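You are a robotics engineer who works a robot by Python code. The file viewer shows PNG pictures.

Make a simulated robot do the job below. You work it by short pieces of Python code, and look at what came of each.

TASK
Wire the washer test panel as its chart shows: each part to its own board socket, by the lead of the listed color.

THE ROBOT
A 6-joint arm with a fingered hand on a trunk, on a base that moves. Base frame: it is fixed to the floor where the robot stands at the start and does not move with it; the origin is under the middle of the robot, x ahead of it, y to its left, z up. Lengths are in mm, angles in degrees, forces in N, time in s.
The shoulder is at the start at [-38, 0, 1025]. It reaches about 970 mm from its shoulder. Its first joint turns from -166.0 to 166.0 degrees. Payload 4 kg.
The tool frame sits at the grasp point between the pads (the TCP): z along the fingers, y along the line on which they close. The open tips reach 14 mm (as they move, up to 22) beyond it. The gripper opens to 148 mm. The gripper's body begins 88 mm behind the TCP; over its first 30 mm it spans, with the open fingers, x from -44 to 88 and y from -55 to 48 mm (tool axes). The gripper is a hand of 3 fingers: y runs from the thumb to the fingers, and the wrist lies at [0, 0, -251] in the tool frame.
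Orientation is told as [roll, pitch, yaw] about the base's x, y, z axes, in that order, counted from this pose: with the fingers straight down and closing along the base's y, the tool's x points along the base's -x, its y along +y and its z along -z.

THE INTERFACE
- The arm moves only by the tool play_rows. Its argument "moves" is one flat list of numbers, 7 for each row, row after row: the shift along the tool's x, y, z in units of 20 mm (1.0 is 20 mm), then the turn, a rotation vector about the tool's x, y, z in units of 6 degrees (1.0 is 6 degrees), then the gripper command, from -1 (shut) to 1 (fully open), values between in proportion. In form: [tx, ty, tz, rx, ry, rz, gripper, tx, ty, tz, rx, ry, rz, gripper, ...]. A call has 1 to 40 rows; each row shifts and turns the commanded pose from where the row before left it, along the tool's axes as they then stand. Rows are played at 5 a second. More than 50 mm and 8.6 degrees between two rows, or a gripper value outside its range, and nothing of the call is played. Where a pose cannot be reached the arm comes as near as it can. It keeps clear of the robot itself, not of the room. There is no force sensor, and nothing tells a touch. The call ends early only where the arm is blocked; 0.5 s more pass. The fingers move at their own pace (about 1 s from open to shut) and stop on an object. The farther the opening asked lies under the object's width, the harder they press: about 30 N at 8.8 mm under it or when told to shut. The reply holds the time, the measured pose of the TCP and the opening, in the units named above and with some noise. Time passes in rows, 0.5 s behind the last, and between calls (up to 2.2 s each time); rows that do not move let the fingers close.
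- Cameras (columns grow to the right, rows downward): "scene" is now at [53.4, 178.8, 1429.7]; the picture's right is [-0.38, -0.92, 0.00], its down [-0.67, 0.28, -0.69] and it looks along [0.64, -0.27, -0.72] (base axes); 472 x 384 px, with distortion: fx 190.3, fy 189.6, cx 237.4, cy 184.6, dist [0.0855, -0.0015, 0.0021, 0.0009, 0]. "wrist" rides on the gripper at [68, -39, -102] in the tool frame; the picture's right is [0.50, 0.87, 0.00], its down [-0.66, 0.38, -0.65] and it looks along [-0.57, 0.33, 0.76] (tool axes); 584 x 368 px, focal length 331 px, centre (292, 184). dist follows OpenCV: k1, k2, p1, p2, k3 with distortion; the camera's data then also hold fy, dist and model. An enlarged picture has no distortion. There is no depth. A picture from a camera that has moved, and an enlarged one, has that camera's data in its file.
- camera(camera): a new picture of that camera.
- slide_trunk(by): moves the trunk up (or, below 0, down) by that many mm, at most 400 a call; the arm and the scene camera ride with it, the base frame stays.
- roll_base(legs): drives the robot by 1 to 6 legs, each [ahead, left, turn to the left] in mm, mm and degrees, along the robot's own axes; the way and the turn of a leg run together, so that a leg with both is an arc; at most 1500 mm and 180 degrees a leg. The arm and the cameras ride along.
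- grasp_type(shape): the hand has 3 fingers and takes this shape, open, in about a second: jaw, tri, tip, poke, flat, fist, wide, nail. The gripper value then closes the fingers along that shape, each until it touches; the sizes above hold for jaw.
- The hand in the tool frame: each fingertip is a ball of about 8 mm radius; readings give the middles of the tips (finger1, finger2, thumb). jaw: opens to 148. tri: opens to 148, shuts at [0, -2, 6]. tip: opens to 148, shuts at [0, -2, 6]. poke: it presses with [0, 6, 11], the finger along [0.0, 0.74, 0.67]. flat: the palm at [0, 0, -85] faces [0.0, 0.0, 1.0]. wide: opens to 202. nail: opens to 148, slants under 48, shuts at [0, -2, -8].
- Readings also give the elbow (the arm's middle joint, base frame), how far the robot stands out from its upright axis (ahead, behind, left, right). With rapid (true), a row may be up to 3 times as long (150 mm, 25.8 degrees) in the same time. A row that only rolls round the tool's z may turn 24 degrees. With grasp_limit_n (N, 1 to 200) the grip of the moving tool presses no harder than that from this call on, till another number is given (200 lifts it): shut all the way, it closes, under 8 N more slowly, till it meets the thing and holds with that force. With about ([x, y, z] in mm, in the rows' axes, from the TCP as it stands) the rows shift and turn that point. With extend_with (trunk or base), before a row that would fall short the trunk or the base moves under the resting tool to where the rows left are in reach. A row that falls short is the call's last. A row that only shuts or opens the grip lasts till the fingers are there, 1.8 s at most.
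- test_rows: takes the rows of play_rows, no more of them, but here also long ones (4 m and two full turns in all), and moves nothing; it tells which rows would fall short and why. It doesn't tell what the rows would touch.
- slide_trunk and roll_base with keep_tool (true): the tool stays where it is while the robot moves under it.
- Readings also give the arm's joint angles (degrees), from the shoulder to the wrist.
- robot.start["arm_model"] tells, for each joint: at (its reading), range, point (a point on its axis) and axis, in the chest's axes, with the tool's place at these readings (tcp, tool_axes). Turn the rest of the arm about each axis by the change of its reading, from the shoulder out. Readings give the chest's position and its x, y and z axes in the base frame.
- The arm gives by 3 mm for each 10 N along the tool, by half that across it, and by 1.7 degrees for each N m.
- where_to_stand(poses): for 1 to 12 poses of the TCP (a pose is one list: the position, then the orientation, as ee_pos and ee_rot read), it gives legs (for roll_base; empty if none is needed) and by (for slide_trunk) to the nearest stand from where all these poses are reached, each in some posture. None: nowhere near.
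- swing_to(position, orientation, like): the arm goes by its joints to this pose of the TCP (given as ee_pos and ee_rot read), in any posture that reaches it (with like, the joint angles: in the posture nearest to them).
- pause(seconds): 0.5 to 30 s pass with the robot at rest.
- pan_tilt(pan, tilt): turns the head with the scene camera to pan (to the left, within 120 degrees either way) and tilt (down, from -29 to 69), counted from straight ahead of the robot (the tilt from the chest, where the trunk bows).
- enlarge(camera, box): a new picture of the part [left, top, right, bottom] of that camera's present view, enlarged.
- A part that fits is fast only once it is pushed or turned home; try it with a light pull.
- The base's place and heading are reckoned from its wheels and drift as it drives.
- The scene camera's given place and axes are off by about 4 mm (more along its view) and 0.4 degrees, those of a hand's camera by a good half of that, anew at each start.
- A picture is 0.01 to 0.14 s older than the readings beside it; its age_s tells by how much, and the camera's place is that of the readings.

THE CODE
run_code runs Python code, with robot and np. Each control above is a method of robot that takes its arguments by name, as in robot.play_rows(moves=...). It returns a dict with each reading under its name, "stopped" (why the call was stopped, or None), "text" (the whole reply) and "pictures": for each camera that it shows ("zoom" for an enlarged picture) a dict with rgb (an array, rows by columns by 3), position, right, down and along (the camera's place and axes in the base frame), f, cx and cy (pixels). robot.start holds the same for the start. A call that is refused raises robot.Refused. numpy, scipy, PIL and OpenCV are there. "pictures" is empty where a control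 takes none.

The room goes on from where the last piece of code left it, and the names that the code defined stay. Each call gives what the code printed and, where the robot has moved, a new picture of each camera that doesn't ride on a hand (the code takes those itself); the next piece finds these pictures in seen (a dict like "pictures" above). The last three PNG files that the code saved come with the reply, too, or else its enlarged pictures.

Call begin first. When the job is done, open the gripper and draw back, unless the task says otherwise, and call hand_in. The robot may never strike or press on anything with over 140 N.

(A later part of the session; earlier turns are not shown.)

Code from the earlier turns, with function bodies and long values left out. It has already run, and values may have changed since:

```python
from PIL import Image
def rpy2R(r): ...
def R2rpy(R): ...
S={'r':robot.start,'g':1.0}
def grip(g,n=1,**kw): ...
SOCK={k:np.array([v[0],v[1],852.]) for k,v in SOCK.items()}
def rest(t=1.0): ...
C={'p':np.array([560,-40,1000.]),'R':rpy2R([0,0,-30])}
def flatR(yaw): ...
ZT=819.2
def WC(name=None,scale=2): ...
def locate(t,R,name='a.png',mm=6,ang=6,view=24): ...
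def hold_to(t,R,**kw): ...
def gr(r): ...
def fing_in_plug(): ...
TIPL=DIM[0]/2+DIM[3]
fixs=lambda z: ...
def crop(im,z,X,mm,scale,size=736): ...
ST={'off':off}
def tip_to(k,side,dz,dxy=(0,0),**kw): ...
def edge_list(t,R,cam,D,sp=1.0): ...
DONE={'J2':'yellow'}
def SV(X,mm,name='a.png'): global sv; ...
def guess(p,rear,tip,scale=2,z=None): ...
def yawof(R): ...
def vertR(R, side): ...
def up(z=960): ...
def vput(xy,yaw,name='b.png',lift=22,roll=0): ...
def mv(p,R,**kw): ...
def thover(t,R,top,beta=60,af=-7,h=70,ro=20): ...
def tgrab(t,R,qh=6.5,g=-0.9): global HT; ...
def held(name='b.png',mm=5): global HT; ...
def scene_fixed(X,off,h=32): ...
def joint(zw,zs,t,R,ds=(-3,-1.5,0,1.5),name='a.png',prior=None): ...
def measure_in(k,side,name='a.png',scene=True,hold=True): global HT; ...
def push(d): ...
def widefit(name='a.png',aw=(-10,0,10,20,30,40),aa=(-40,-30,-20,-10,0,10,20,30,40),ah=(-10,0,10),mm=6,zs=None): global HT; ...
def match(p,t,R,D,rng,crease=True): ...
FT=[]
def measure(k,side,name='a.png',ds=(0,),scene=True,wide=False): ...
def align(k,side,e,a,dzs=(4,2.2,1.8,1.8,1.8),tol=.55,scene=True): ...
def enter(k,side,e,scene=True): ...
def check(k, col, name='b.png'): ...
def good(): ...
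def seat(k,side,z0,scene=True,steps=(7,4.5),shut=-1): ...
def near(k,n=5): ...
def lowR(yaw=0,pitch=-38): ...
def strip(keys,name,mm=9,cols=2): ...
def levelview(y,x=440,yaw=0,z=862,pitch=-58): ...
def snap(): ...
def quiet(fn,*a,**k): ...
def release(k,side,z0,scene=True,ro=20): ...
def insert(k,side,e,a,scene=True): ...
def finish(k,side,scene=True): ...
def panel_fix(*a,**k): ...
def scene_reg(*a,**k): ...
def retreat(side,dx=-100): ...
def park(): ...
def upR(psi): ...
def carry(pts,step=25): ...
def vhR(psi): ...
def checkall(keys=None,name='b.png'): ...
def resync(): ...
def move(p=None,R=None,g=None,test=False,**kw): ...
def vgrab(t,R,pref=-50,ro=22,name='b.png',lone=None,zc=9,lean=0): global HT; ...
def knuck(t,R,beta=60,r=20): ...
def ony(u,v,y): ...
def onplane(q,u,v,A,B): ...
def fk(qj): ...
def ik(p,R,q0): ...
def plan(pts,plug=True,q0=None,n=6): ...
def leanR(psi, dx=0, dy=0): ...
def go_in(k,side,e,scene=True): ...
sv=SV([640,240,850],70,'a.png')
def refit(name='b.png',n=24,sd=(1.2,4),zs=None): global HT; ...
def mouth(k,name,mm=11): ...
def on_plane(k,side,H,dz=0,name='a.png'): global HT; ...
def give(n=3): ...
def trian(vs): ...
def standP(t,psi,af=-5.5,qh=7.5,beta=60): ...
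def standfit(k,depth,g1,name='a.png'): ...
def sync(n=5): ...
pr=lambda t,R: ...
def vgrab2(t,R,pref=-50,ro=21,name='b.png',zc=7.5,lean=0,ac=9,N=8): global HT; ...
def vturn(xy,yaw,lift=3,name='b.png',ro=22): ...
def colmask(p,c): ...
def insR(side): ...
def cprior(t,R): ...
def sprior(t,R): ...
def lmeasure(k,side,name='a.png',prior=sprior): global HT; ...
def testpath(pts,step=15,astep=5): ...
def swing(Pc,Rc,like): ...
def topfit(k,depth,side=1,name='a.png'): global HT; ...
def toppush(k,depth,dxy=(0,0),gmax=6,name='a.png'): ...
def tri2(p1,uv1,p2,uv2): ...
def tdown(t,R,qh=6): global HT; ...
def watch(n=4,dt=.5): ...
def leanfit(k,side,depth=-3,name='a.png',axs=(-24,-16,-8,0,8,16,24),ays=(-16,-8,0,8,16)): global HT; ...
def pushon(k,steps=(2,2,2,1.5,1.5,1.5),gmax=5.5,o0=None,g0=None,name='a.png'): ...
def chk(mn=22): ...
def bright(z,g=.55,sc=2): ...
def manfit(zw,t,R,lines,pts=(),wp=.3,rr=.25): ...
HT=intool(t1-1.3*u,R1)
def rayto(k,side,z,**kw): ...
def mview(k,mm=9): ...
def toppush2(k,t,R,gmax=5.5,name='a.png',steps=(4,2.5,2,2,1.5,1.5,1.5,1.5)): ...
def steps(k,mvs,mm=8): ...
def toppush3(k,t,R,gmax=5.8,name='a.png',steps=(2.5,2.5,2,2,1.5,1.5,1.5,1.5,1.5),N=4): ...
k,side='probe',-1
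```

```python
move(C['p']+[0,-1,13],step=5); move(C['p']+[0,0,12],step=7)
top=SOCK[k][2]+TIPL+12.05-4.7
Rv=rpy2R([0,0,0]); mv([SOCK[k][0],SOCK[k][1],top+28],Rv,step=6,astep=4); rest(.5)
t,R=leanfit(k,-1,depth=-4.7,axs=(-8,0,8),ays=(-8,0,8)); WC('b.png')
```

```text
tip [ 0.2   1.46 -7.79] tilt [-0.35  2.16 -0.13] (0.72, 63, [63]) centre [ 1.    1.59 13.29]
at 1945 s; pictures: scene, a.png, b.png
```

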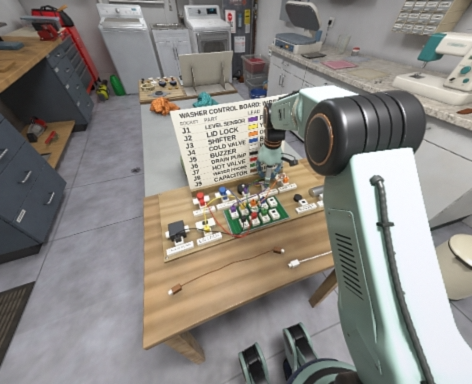

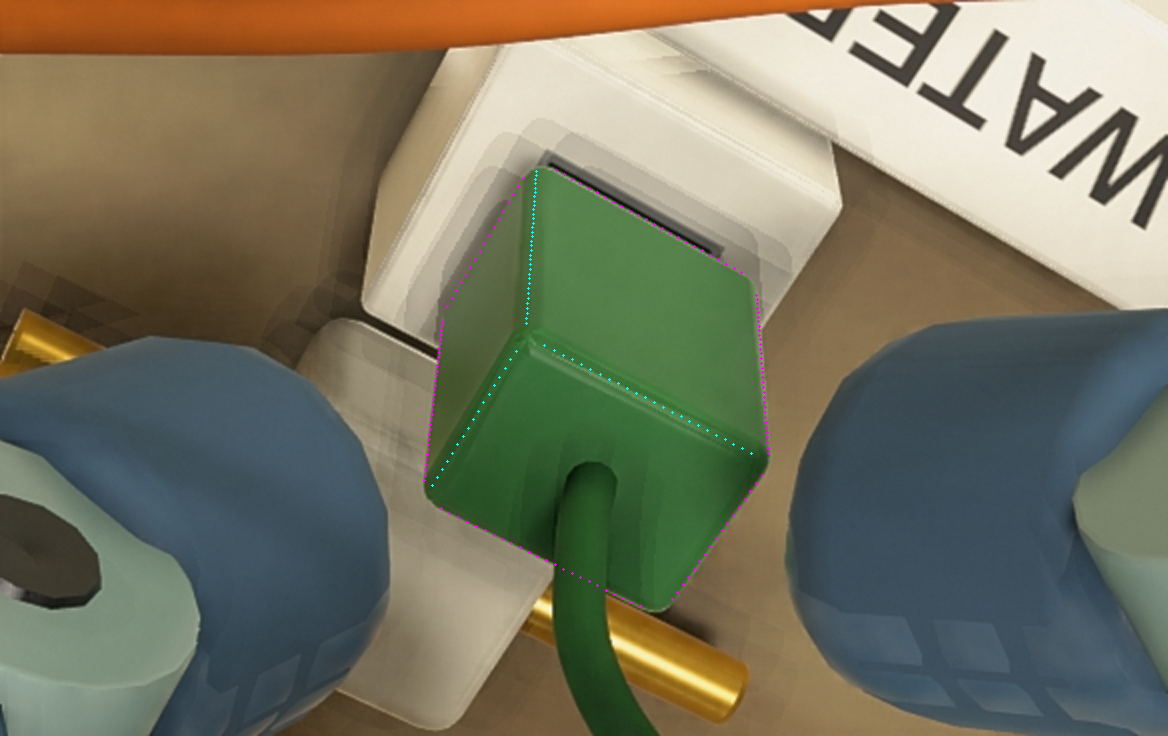

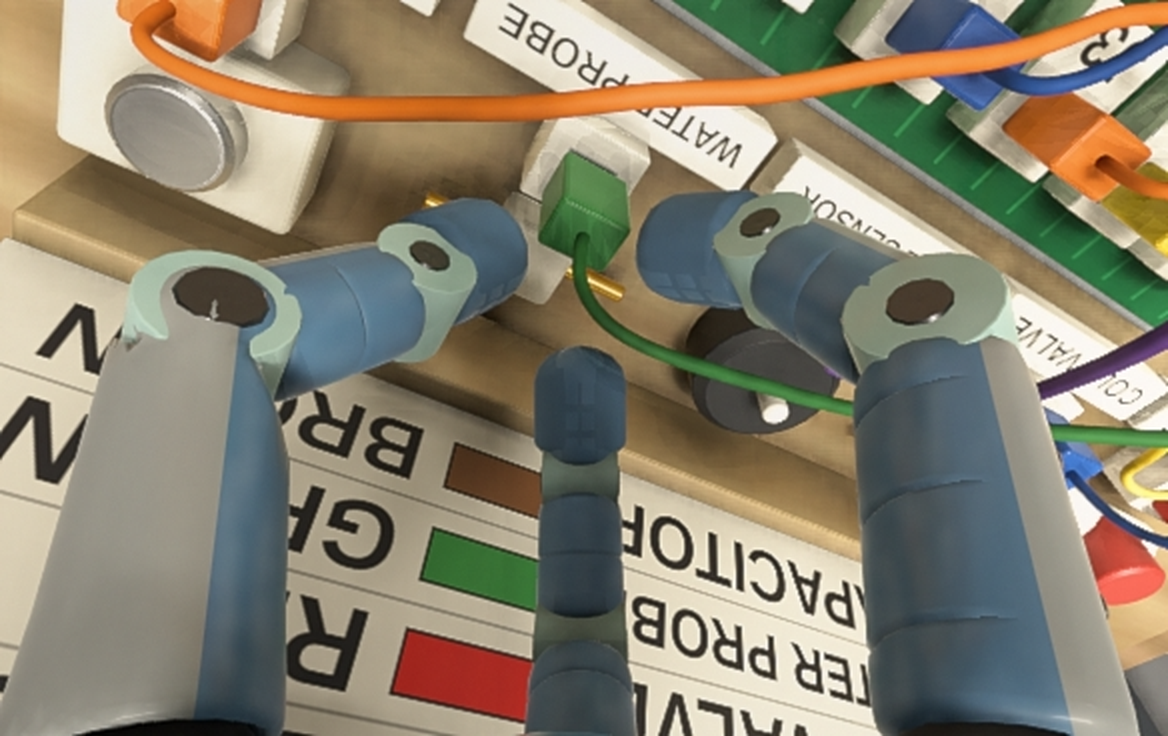

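```python
def toppush4(k,tp,dxy=(0,0),gmax=5.8,name='a.png',steps=(3,2.5,2,2,1.5,1.5,1.5,1.5,1.5,1.5),r=9.5):
    X=SOCK[k]+ST['off']
    move([tp[0],tp[1],tp[2]+16],step=5); grip(gr(r),grasp_limit_n=4); rest(.5); g0=give(3); ims=[mouth(k,0,20)]; print(S['r']['fingertips'])
    for i,d in enumerate(steps):
        sh=np.array(dxy)/2 if i in (1,2) else [0,0]
        move(C['p']+[sh[0],sh[1],-d],n=2); gv=(give(2)-g0); dep=C['p'][2]+gv[2]-14-X[2]-33.15
        print('cmd %.1f give %s depth~%.1f'%(C['p'][2],gv.round(1),dep),S['r']['fingertips']); ims.append(mouth(k,0,20))
        if gv[2]>gmax+(1.5 if dep>-8.5 else 0) or dep<-13.5: break
    ims=[ims[0]]+ims[-3:]; ims+= [ims[0]*0]*(4-len(ims)); Image.fromarray(np.vstack([np.hstack(ims[:2]),np.hstack(ims[2:])])).save(name)
    move(C['p']+[0,0,gv[2]+1.5],n=3); grip(gr(21),grasp_limit_n=200); rest(.5); f=np.array(S['r']['fingertips']); print(f.tolist())
    if np.linalg.norm(f[:,:2],axis=1).min()<17: raise RuntimeError('finger not open')
    move(C['p']+[0,0,12],n=3); rest(.5)
X=SOCK[k]+ST['off']
toppush4(k,X+[0,.6,33.15-4.7],dxy=(-.6,0))
t,R=leanfit(k,-1,depth=-9.3,name='b.png',axs=(-4,0,4),ays=(-2,0,2))
```

```text
[[6.0, 4.2, 5.2], [-6.8, 4.6, 5.0], [0.2, -9.1, 5.6]]
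cmd 895.9 give [ 0.9 -2.1  3. ] depth~-2.7 [[6.0, 4.2, 5.2], [-6.8, 4.6, 5.0], [-0.2, -8.4, 4.7]]
cmd 893.4 give [0.2 0.5 3.5] depth~-4.7 [[6.0, 4.2, 5.2], [-6.8, 4.6, 5.0], [-0.2, -8.4, 4.7]]
cmd 891.4 give [-1.2  0.7  4.4] depth~-5.8 [[6.2, 3.5, 4.3], [-6.8, 4.6, 5.0], [-0.2, -8.4, 4.7]]
cmd 889.4 give [-0.1 -1.   6.6] depth~-5.6 [[6.2, 3.5, 4.3], [-6.8, 4.6, 5.0], [-0.2, -8.4, 4.7]]
cmd 887.9 give [-1.4  0.4  3.9] depth~-9.8 [[6.2, 3.5, 4.3], [-7.3, 5.0, 4.2], [-0.2, -8.4, 4.7]]
cmd 886.4 give [-0.3 -0.4  6.7] depth~-8.5 [[6.2, 3.5, 4.3], [-7.3, 5.0, 4.2], [-0.2, -8.4, 4.7]]
cmd 884.9 give [-1.4 -1.   7.1] depth~-9.6 [[6.2, 3.5, 4.3], [-7.3, 5.0, 4.2], [-0.2, -8.4, 4.7]]
[[17.5, 9.5, 6.1], [-18.5, 10.3, 6.2], [-0.1, -21.1, 5.6]]
tip [  0.78   0.1  -11.56] tilt [-3.82 -0.22  0.14] (0.72, 36, [36]) centre [0.7  1.51 9.49]
at 1966 s; pictures: scene, a.png, b.png
```

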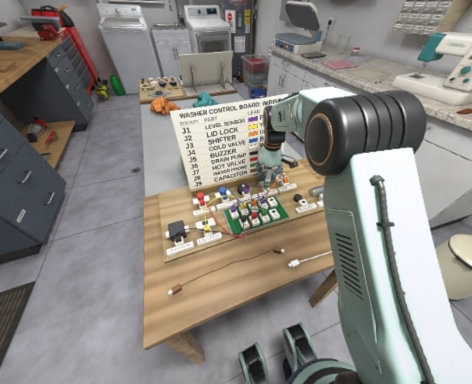

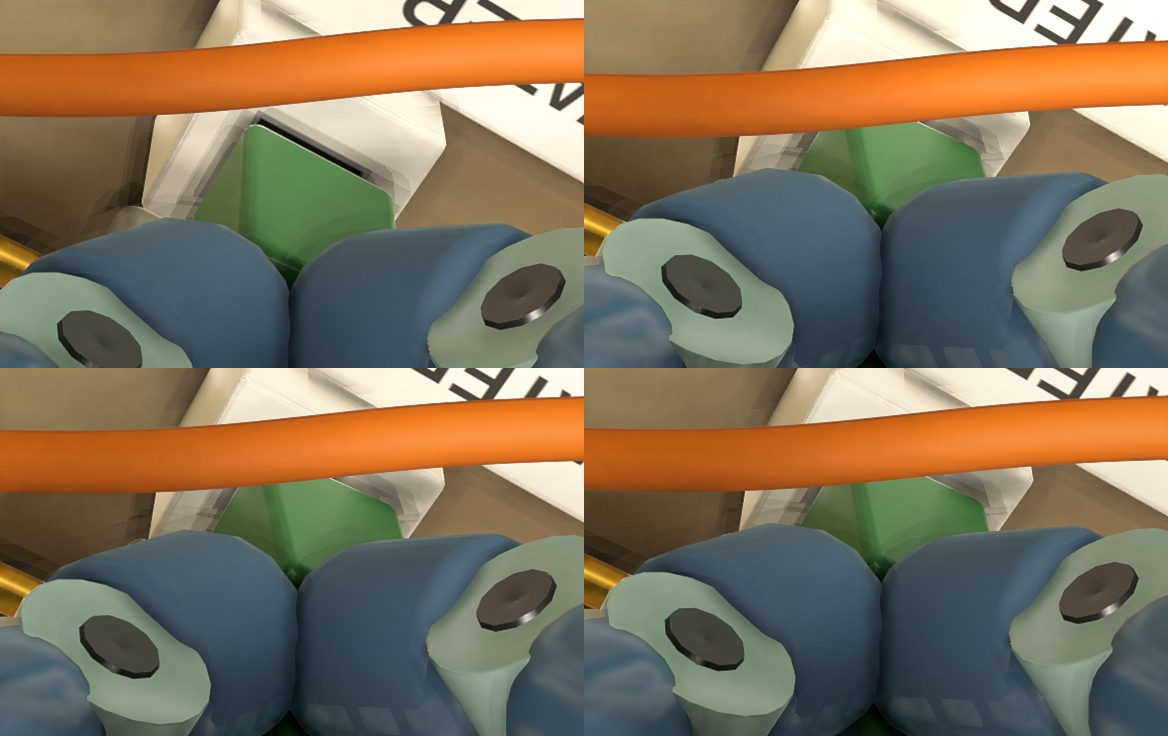

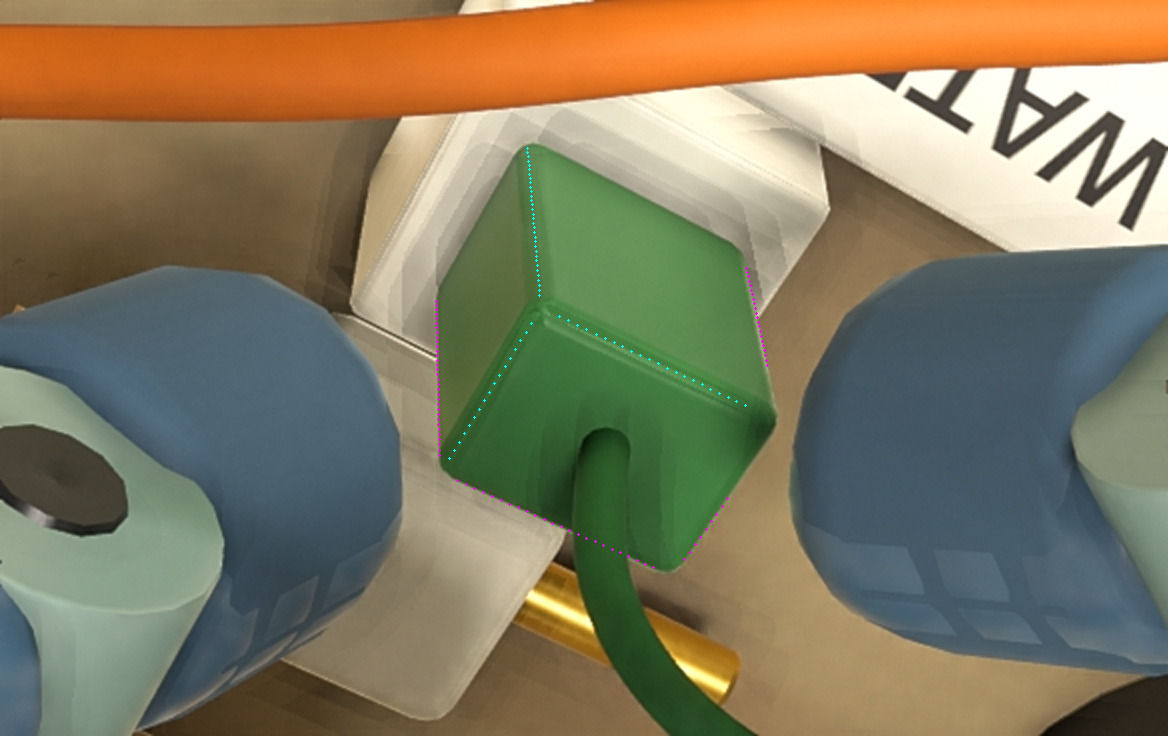

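```python
toppush4(k,X+[0,.5,33.15-8.6],dxy=(0,-2.6),steps=(3.5,1,1,1.5,1.5,1.5),gmax=5)
t,R=leanfit(k,-1,depth=-9.3,name='b.png',axs=(-4,0,4),ays=(-2,0,2))
```

```text
[[7.3, 3.8, 4.8], [-7.5, 3.5, 5.3], [0.4, -8.8, 4.5]]
cmd 891.5 give [ 0.5 -0.9  2.3] depth~-7.8 [[7.3, 3.8, 4.8], [-7.3, 3.6, 5.4], [0.3, -8.0, 4.8]]
cmd 890.5 give [ 0.7 -0.2  3. ] depth~-8.1 [[7.3, 3.8, 4.8], [-7.3, 3.6, 5.4], [0.3, -8.0, 4.8]]
cmd 889.5 give [ 1.3 -0.9  2.3] depth~-9.8 [[7.3, 3.8, 4.8], [-7.3, 3.6, 5.4], [0.3, -8.0, 4.8]]
cmd 888.0 give [ 1.7 -0.8  3.4] depth~-10.2 [[8.5, 3.2, 3.9], [-7.3, 3.6, 5.4], [-0.2, -7.0, 5.2]]
cmd 886.5 give [1.1 0.4 4.7] depth~-10.4 [[8.5, 3.2, 3.9], [-6.6, 2.2, 4.0], [-0.2, -7.0, 5.2]]
cmd 885.0 give [-0.7 -0.8  5. ] depth~-11.6 [[8.1, 1.9, 4.4], [-6.4, 1.3, 2.7], [-0.2, -7.0, 5.2]]
[[17.7, 9.4, 6.2], [-17.1, 9.4, 5.8], [-0.4, -21.4, 5.9]]
tip [  1.09   0.84 -11.41] tilt [-4.07  0.63 -0.12] (0.64, 25, [25]) centre [1.32 2.34 9.63]
at 1984 s; pictures: scene, a.png, b.png
```

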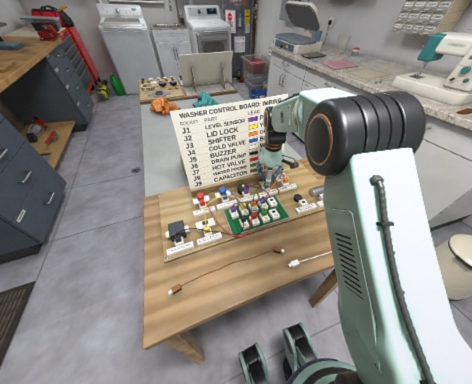

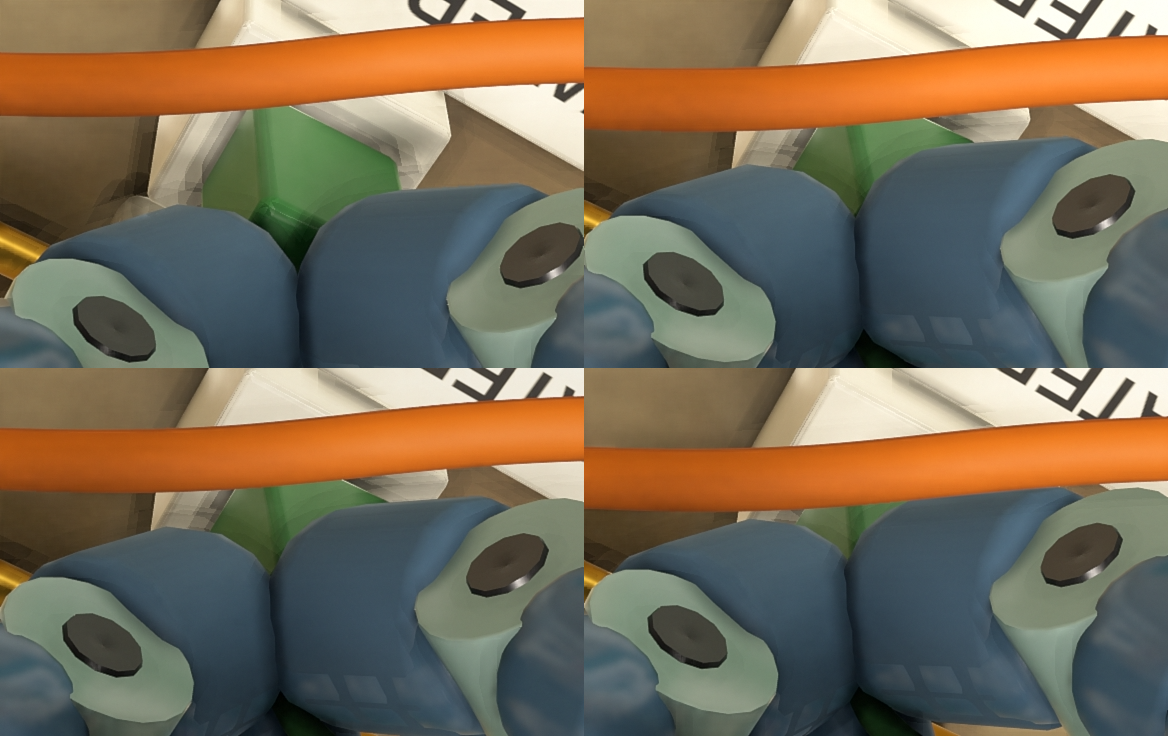

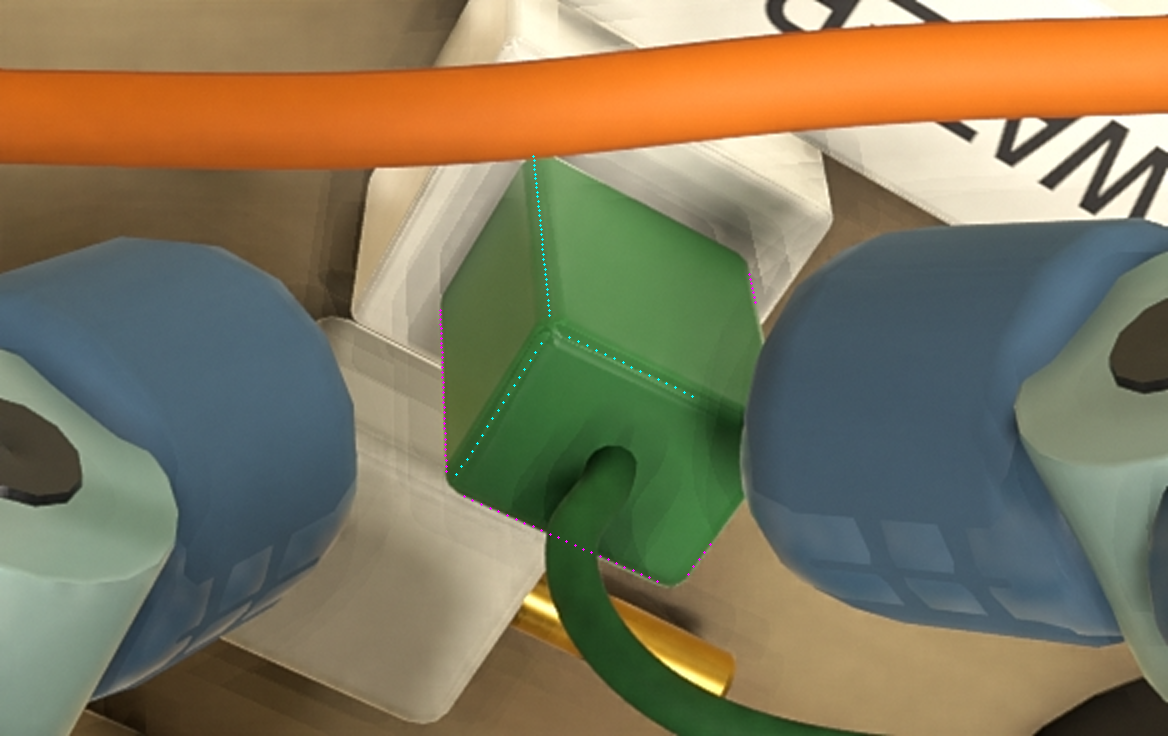

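```python
DONE['probe']='green'
move(C['p']+[0,-3,40],step=10); mv([700,-170,1040],Rv,step=25); park()
checkall(['probe','J8','hot','J7'],'b.png'); SV(SOCK['probe']+[0,0,10],30,'a.png')
```

```text
probe depth [ 0.04  0.01 -9.29] [-1.25  0.41  0.01] (0.6, 53, [53])
J8 depth [ 0.03 -0.01 -9.18] [-0.39 -0.2  -0.09] (0.8, 70, [70])
hot depth [ 0.03 -0.03 -9.25] [-0.35 -0.29 -0.46] (0.86, 76, [76])
J7 depth [ 0.03 -0.02 -8.89] [ 0.11 -0.45 -0.07] (0.9, 79, [79])
at 1989 s; pictures: scene, b.png, a.png
```

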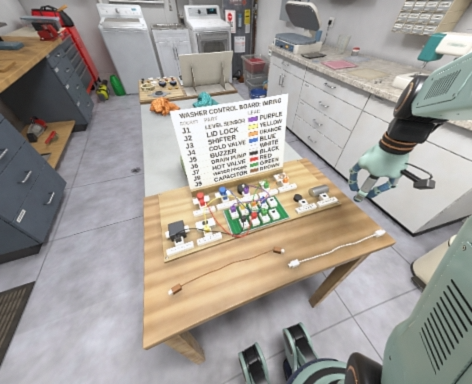

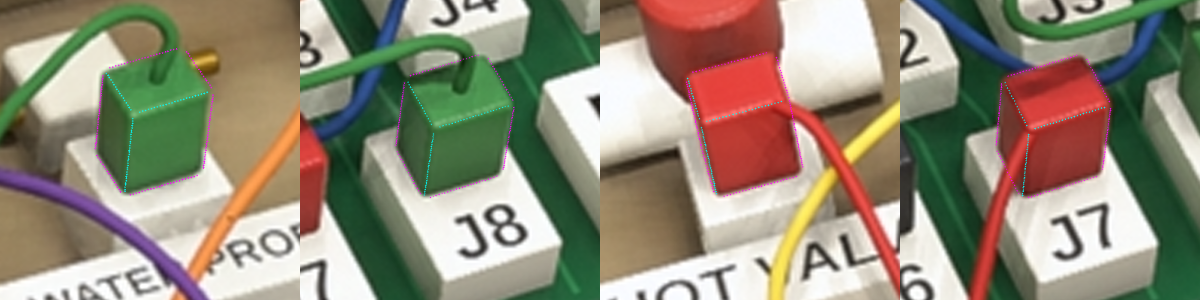

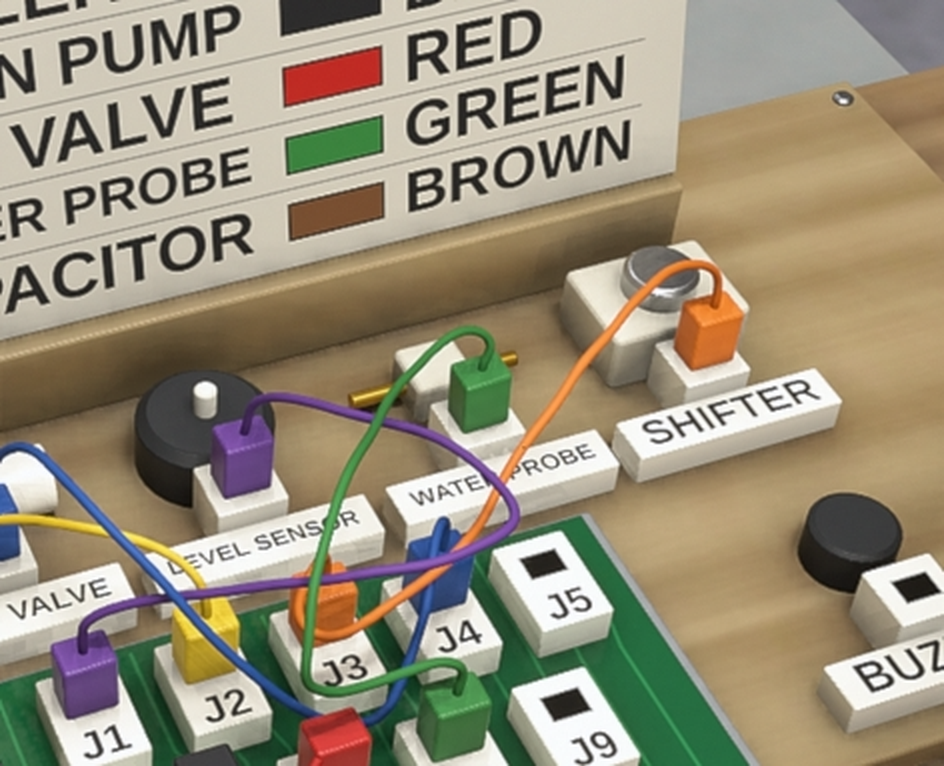

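```python
SV([480,-230,830],200,'a.png')
```

```text
at 1989 s; pictures: a.png
```

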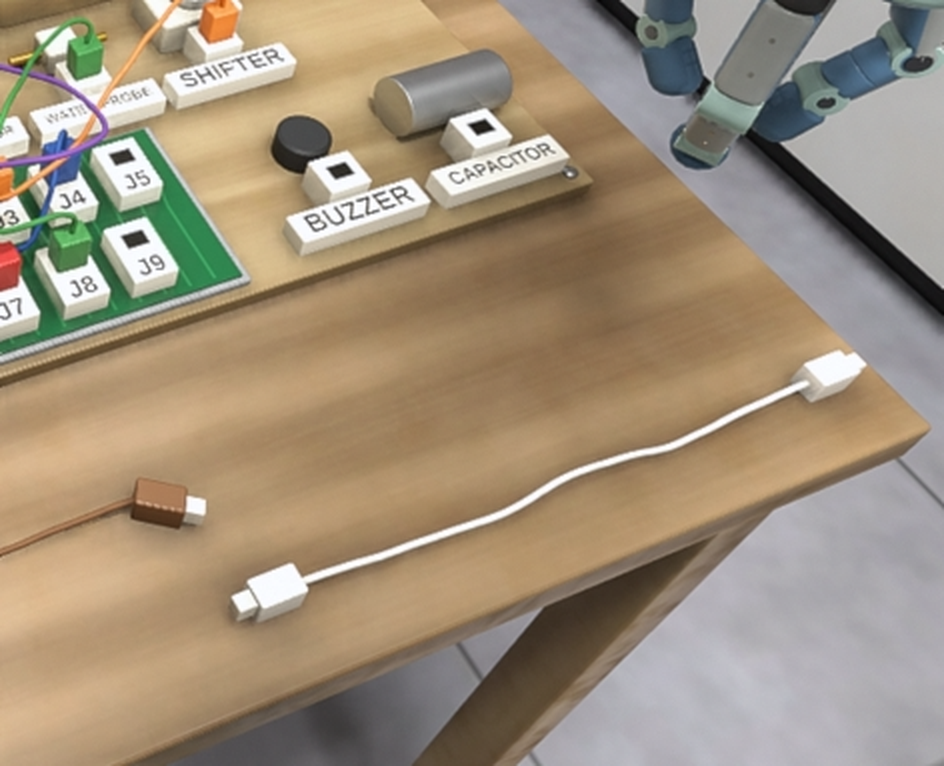

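```python
ST['col']='white'; FT.clear(); ST['off']=np.zeros(3)
t,R=guess(sv,(303,582),(234,607))
mv([460,-100,980],[0,0,-60],g=gr(26))
t,R=vgrab(t,R,pref=-60)
print(fing_in_plug(),S['r']['gripper_width'],R2rpy(C['R']))
```

```text
[432.48 -74.49 828.2 ] 88.6 35.5
plug [431.98 -71.97 828.66] [ 0.21  0.04 90.13] (0.97, 98, [98])
plug [432.05 -71.8  829.58] [-0.54  0.48 89.77] (0.96, 76, [76])
in hand [-3.97  4.51  7.71] a [0.46 0.89 0.01] h [-0.01  0.02 -1.  ] (1.0, 45, [45]) [[12.0, 6.4, 4.5], [-14.6, 9.1, 6.2], [-0.7, -14.8, 5.0]]
[ 1.23  0.61 87.84]
[[9.1, 13.3, 3.0], [-0.9, -11.5, 1.8], [-15.6, 11.9, 2.3]] 18.9 [  0.     0.   -29.87]
at 1998 s; pictures: scene, b.png
```

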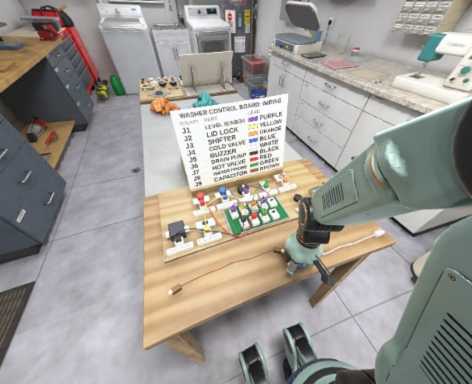

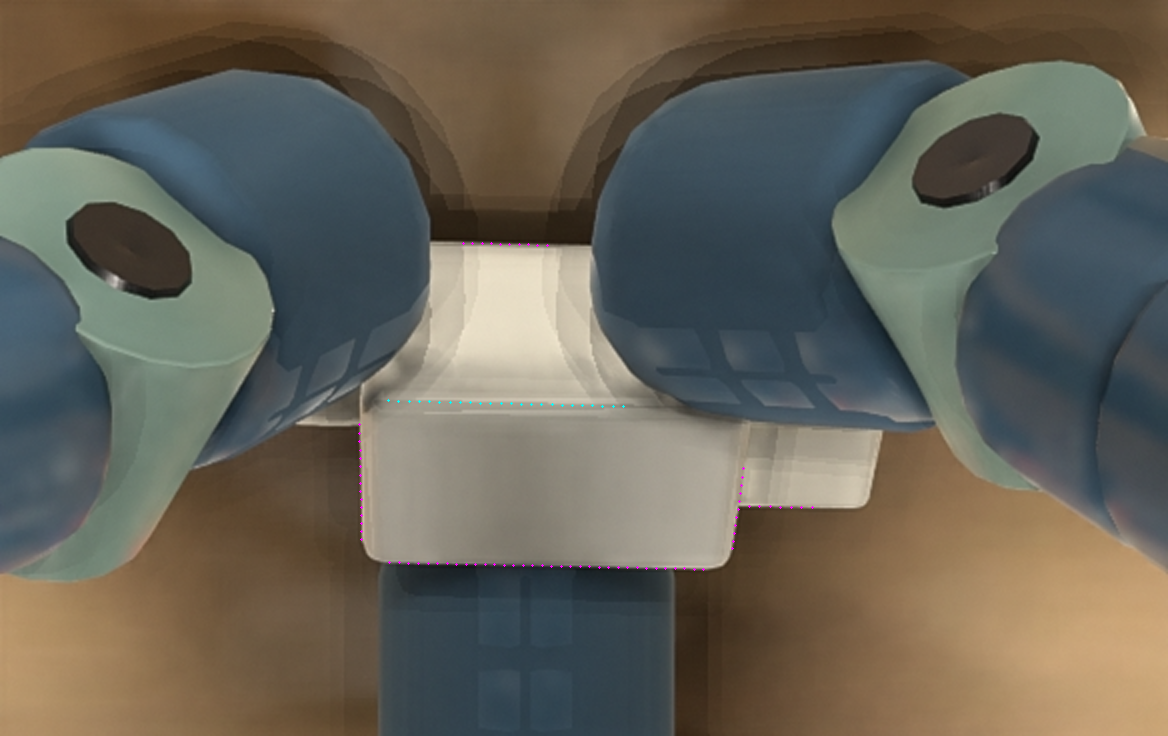

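```python
t=C['p']+C['R']@HT[0]; R=C['R']@HT[1]; z_=t[2]
for P in [(440,-68,z_+30),(520,-45,z_+70),(535,15,z_+80),(490,50,z_+90),(455,62,z_+60),(452,72,z_+4)]:
    Rc=C['R']; mv(np.array(P,float)-Rc@HT[0],Rc,step=14)
hold_to([452,72,z_],R,step=3); rest(.5)
for r_ in (15,18,22): grip(gr(r_),grasp_limit_n=200)
move(C['p']+[0,0,45],step=10); rest(.5)
tI,RI=locate(np.array([452,72,ZT+9]),flatR(90),'b.png',mm=9,ang=21)
up(960); mv([490,-100,1020],[0,0,-30]); park(); SV([480,-100,830],200,'a.png')
```

```text
plug [452.46  79.35 829.15] [ 0.19  0.13 80.95] (0.91, 59, [59])
at 2018 s; pictures: scene, b.png, a.png
```

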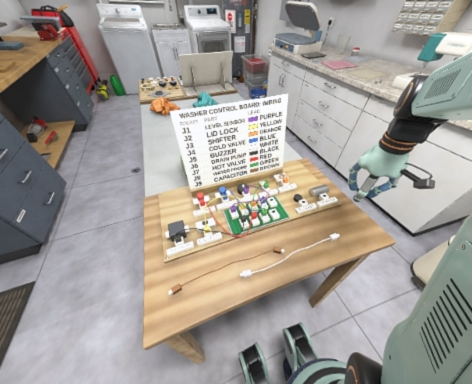

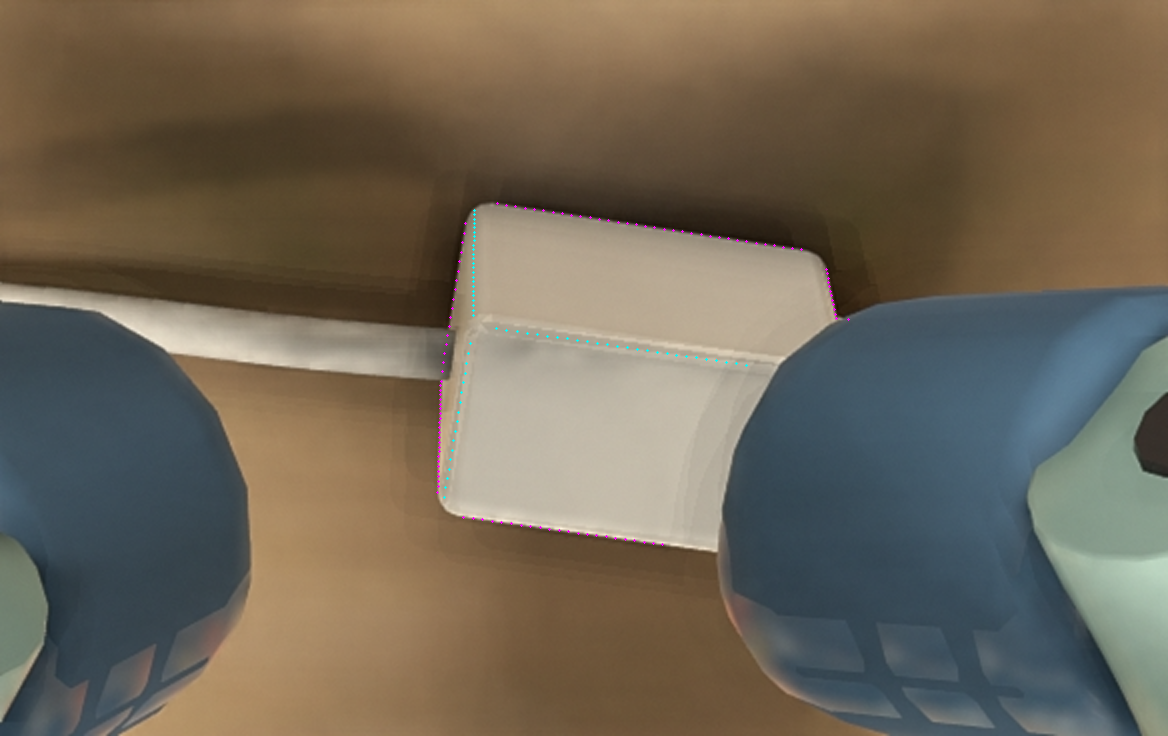

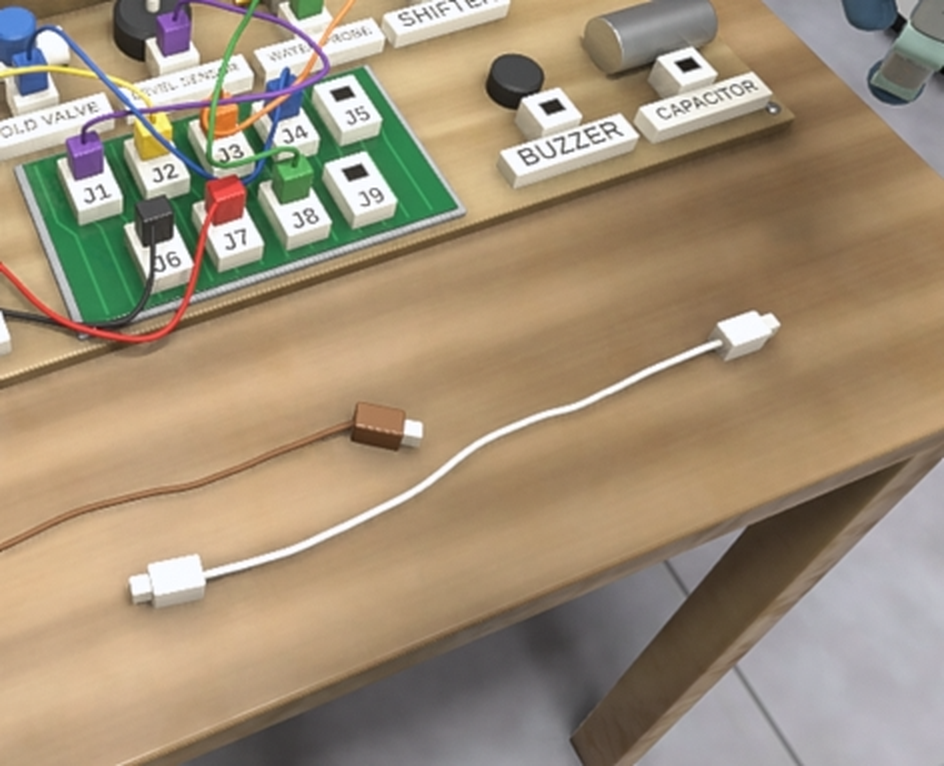

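```python
t,R=guess(sv,(718,344),(778,322)); knuck(t,R,58); FT.clear()
mv([490,-200,960],[0,0,0],g=gr(24))
t,R=thover(t,R,'thumb',beta=58)
t,R=tdown(t,R,6)
f=np.array(fing_in_plug())
if abs(f[:2,1].mean())<2.2 and f[:2,2].max()<4:
    grip(-0.91,grasp_limit_n=7); watch(2); move(C['p']+[0,0,7],step=3); watch(1); held('b.png')
```

```text
[ 467.62 -246.1   828.2 ] -90.4 38.3
[[450.0, -238.0, 825.0], [440.0, -219.0, 830.0], [422.0, -189.0, 836.0], [434.0, -150.0, 868.0]]
[[485.0, -238.0, 825.0], [495.0, -220.0, 830.0], [514.0, -190.0, 836.0], [503.0, -151.0, 868.0]]
plug [ 468.44 -244.29  827.6 ] [ -0.4   -0.09 -91.15] (0.91, 50, [50])
plug [ 467.93 -244.25  827.89] [  0.27   0.01 -91.74] (0.92, 77, [77])
plug [ 467.54 -244.72  826.53] [  0.06  -0.02 -91.51] (0.88, 69, [69])
open [[-7.8, -16.5, 0.4], [-8.0, 16.5, 0.6], [7.8, 1.2, 24.0]] [[16.9, 8.0, 5.8], [-16.1, 8.0, 5.4], [-0.8, -20.2, 6.5]]
14.9 [[12.9, 5.7, 4.7], [-12.5, 6.3, 5.4], [1.1, -10.7, 4.0]]
14.9 [[12.9, 5.7, 4.7], [-12.5, 6.3, 5.4], [1.1, -10.7, 4.0]]
13.9 [[12.9, 5.7, 4.7], [-12.5, 6.3, 5.4], [1.1, -10.7, 4.0]]
held [-0.58  3.29 10.68] lean 28.4 [[-6.5, -13.5, 0.5], [-6.0, 12.0, 0.0], [0.8, -1.9, 15.5]] 13.9
at 2030 s; pictures: scene, a.png, b.png
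```

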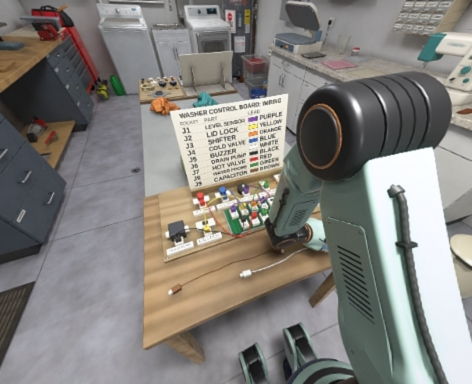

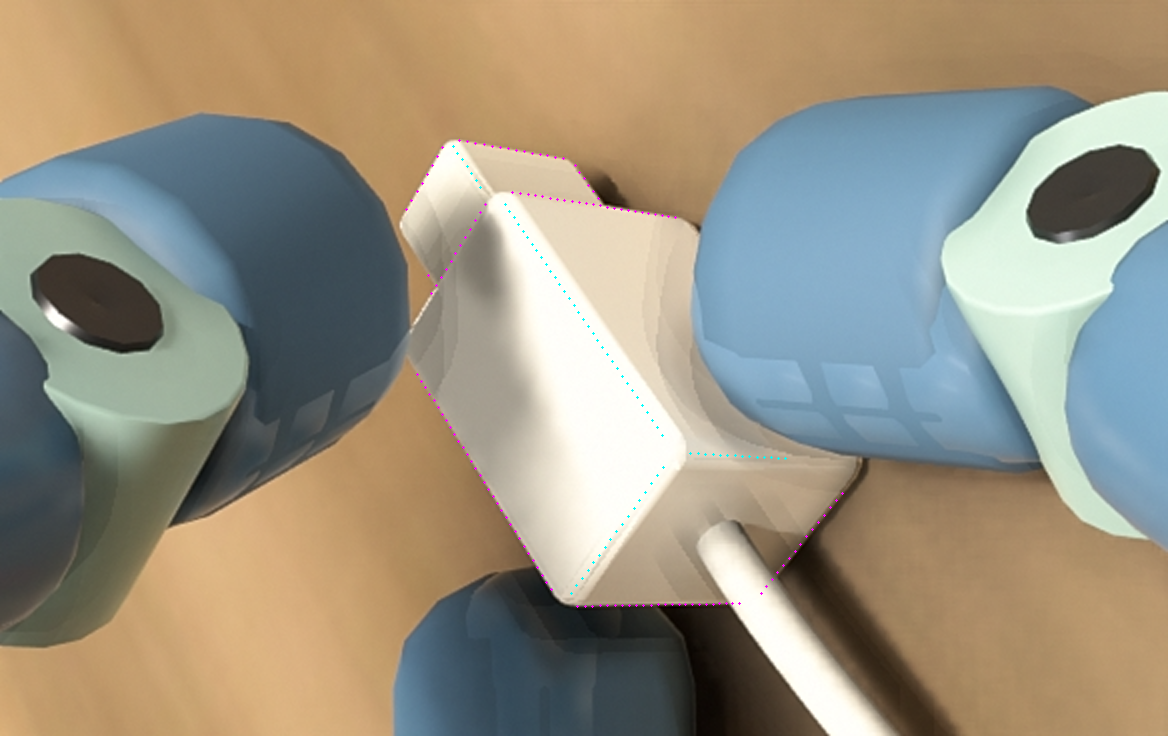

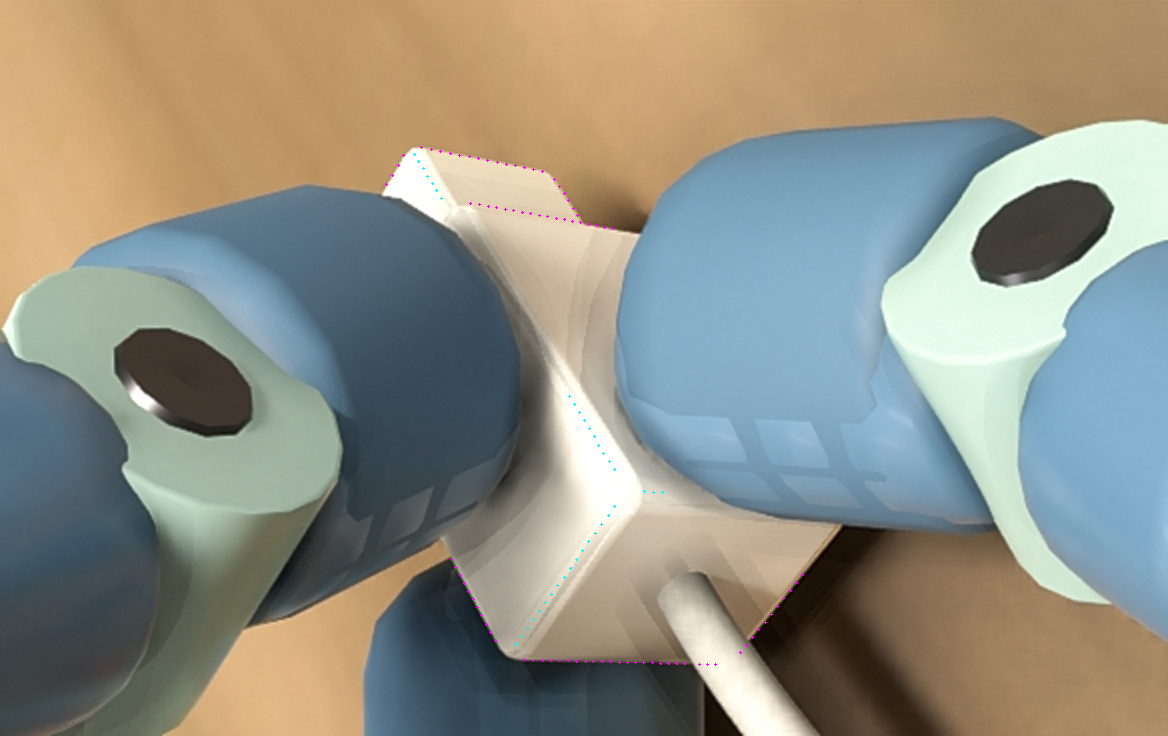

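```python
t=C['p']+C['R']@HT[0]; R=C['R']@HT[1]
path=[((478,-236,875),R),((545,-195,905),270),((605,-160,897),270)]
plan(path)
for p_ in path: carry([p_],step=15); chk()
rest(.5); held('b.png')
k,side='J5',-1; FT.clear(); ST['off']=np.zeros(3)
tip_to(k,side,11,dxy=(-35,-20),step=12); tip_to(k,side,9,step=8); rest(.5); chk()
e,a=quiet(measure,k,side,wide=True); SV([600,-60,870],170,'c.png')
```

```text
[ 478. -229.  883.] [  3.  16. 138. -82.  58. -17.] margin 8 err 0.0
[ 544. -203.  913.] [  42.   22.  101.   29.   72. -147.] margin 12 err 0.0
[ 604. -168.  905.] [  34.   25.   95.   31.   71. -139.] margin 27 err 0.0
held [-0.17  3.71 10.82] lean 26.9 [[-7.0, -12.7, 0.7], [-5.9, 12.0, 0.0], [0.4, -1.4, 15.9]] 14.5
  off [-0.   0.2 -0.8] {'J5': 43} TIP [ 0.26 -0.24  8.99] TILT [ 0.12  0.83 -1.03] fingers [[-7.1, -12.3, 0.7], [-6.9, 12.7, 1.6], [-0.6, -0.8, 14.8]] w 13.8
   q (0.5, 61, [45, 16])
at 2040 s; pictures: scene, b.png, a.png, c.png
```

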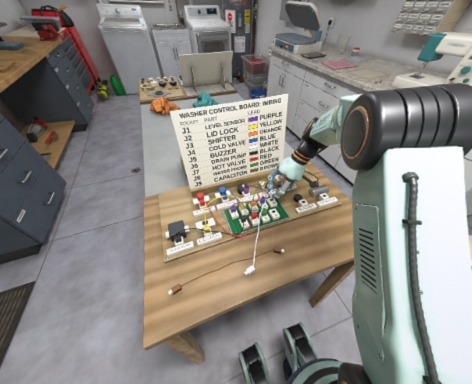

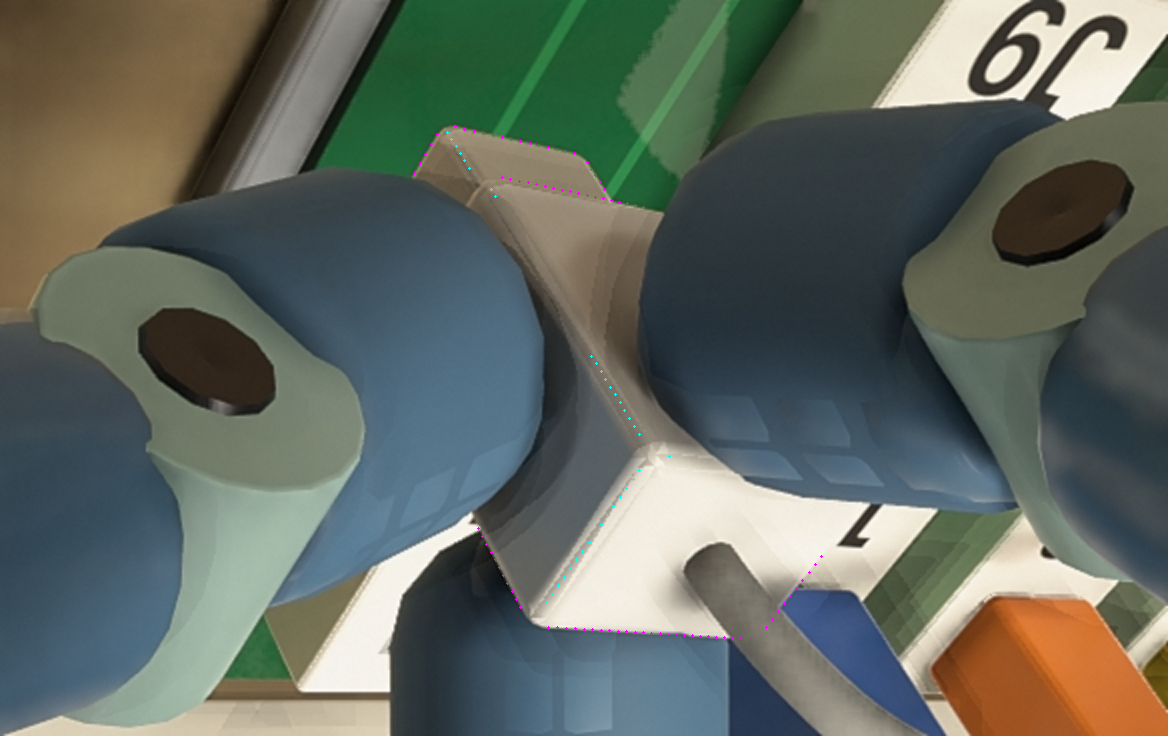

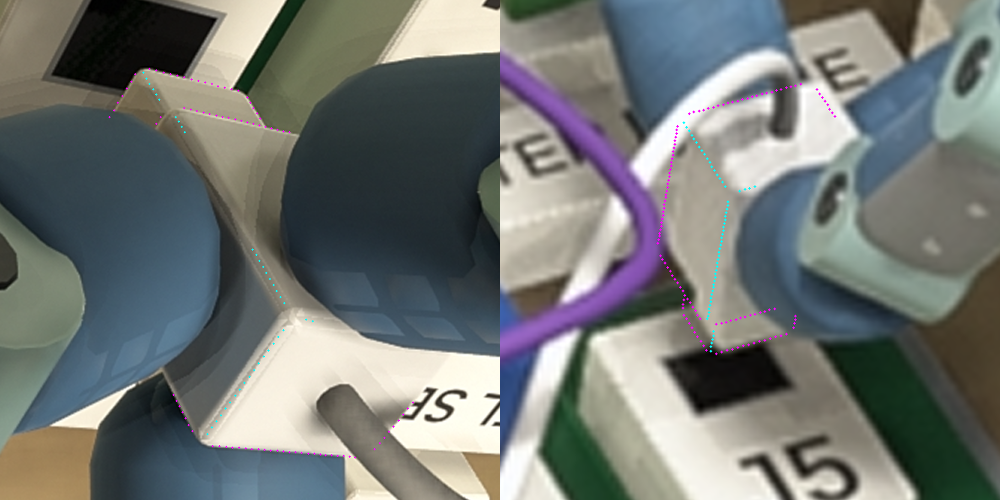

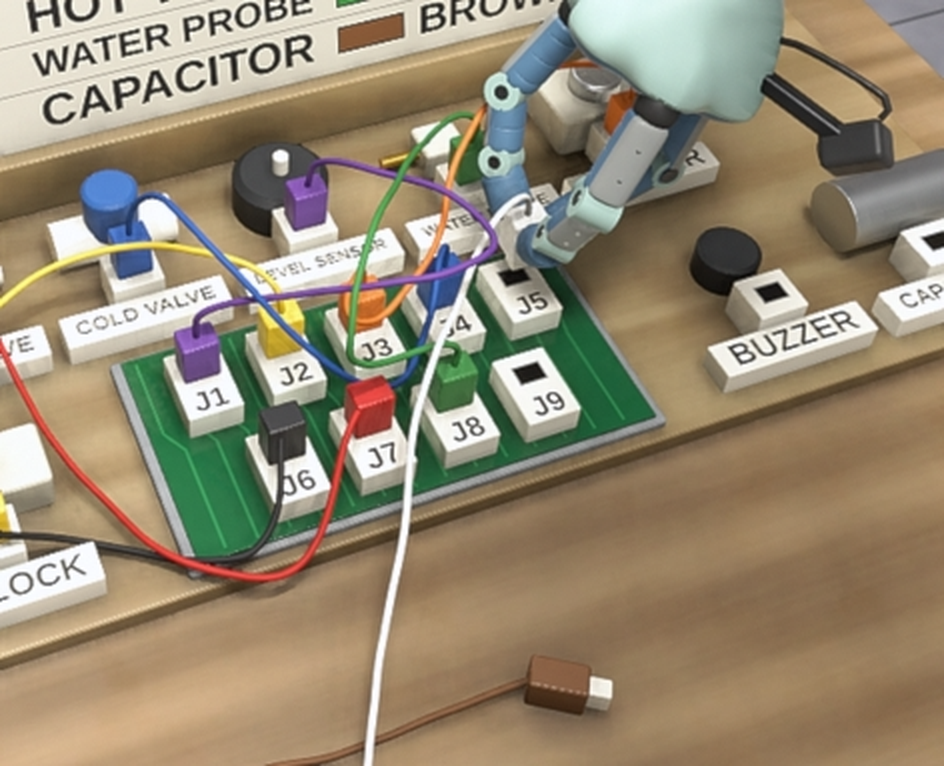

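```python
P0=C['p'].copy(); move(P0+[8,-18,3],step=6); move(P0,step=6); rest(.5); chk()
e,a=quiet(measure,k,side)
ST['g0']=give(3)
steps(k,[(-e[0],-e[1],3-e[2])]); e,a=quiet(measure,k,side,'b.png')
```

```text
off [-0.2  0.4 -0.4] {'J5': 42} TIP [ 0.4  -0.31  8.7 ] TILT [ 0.59  0.76 -1.02] fingers [[-7.0, -12.2, 0.5], [-6.8, 12.8, 1.4], [-0.6, -0.8, 14.7]] w 13.8
   q (0.5, 62, [44, 18])
(np.float64(-0.40322371661427947), np.float64(0.3075357275393002), np.float64(-5.703545757775471)) give [ 2.6 -0.6  0.4] [[11.6, 6.0, 5.0], [-13.4, 4.9, 4.5], [0.3, -9.6, 4.3]]
  off [-0.7  0.  -1.2] {'J5': 31, 'J9': 42} TIP [0.37 0.16 4.07] TILT [ 0.75  0.49 -0.77] fingers [[-6.8, -11.9, 0.2], [-6.5, 13.1, 1.2], [-0.4, -0.6, 14.4]] w 13.8
   q (0.63, 76, [44, 32])
at 2046 s; pictures: scene, a.png, b.png
```

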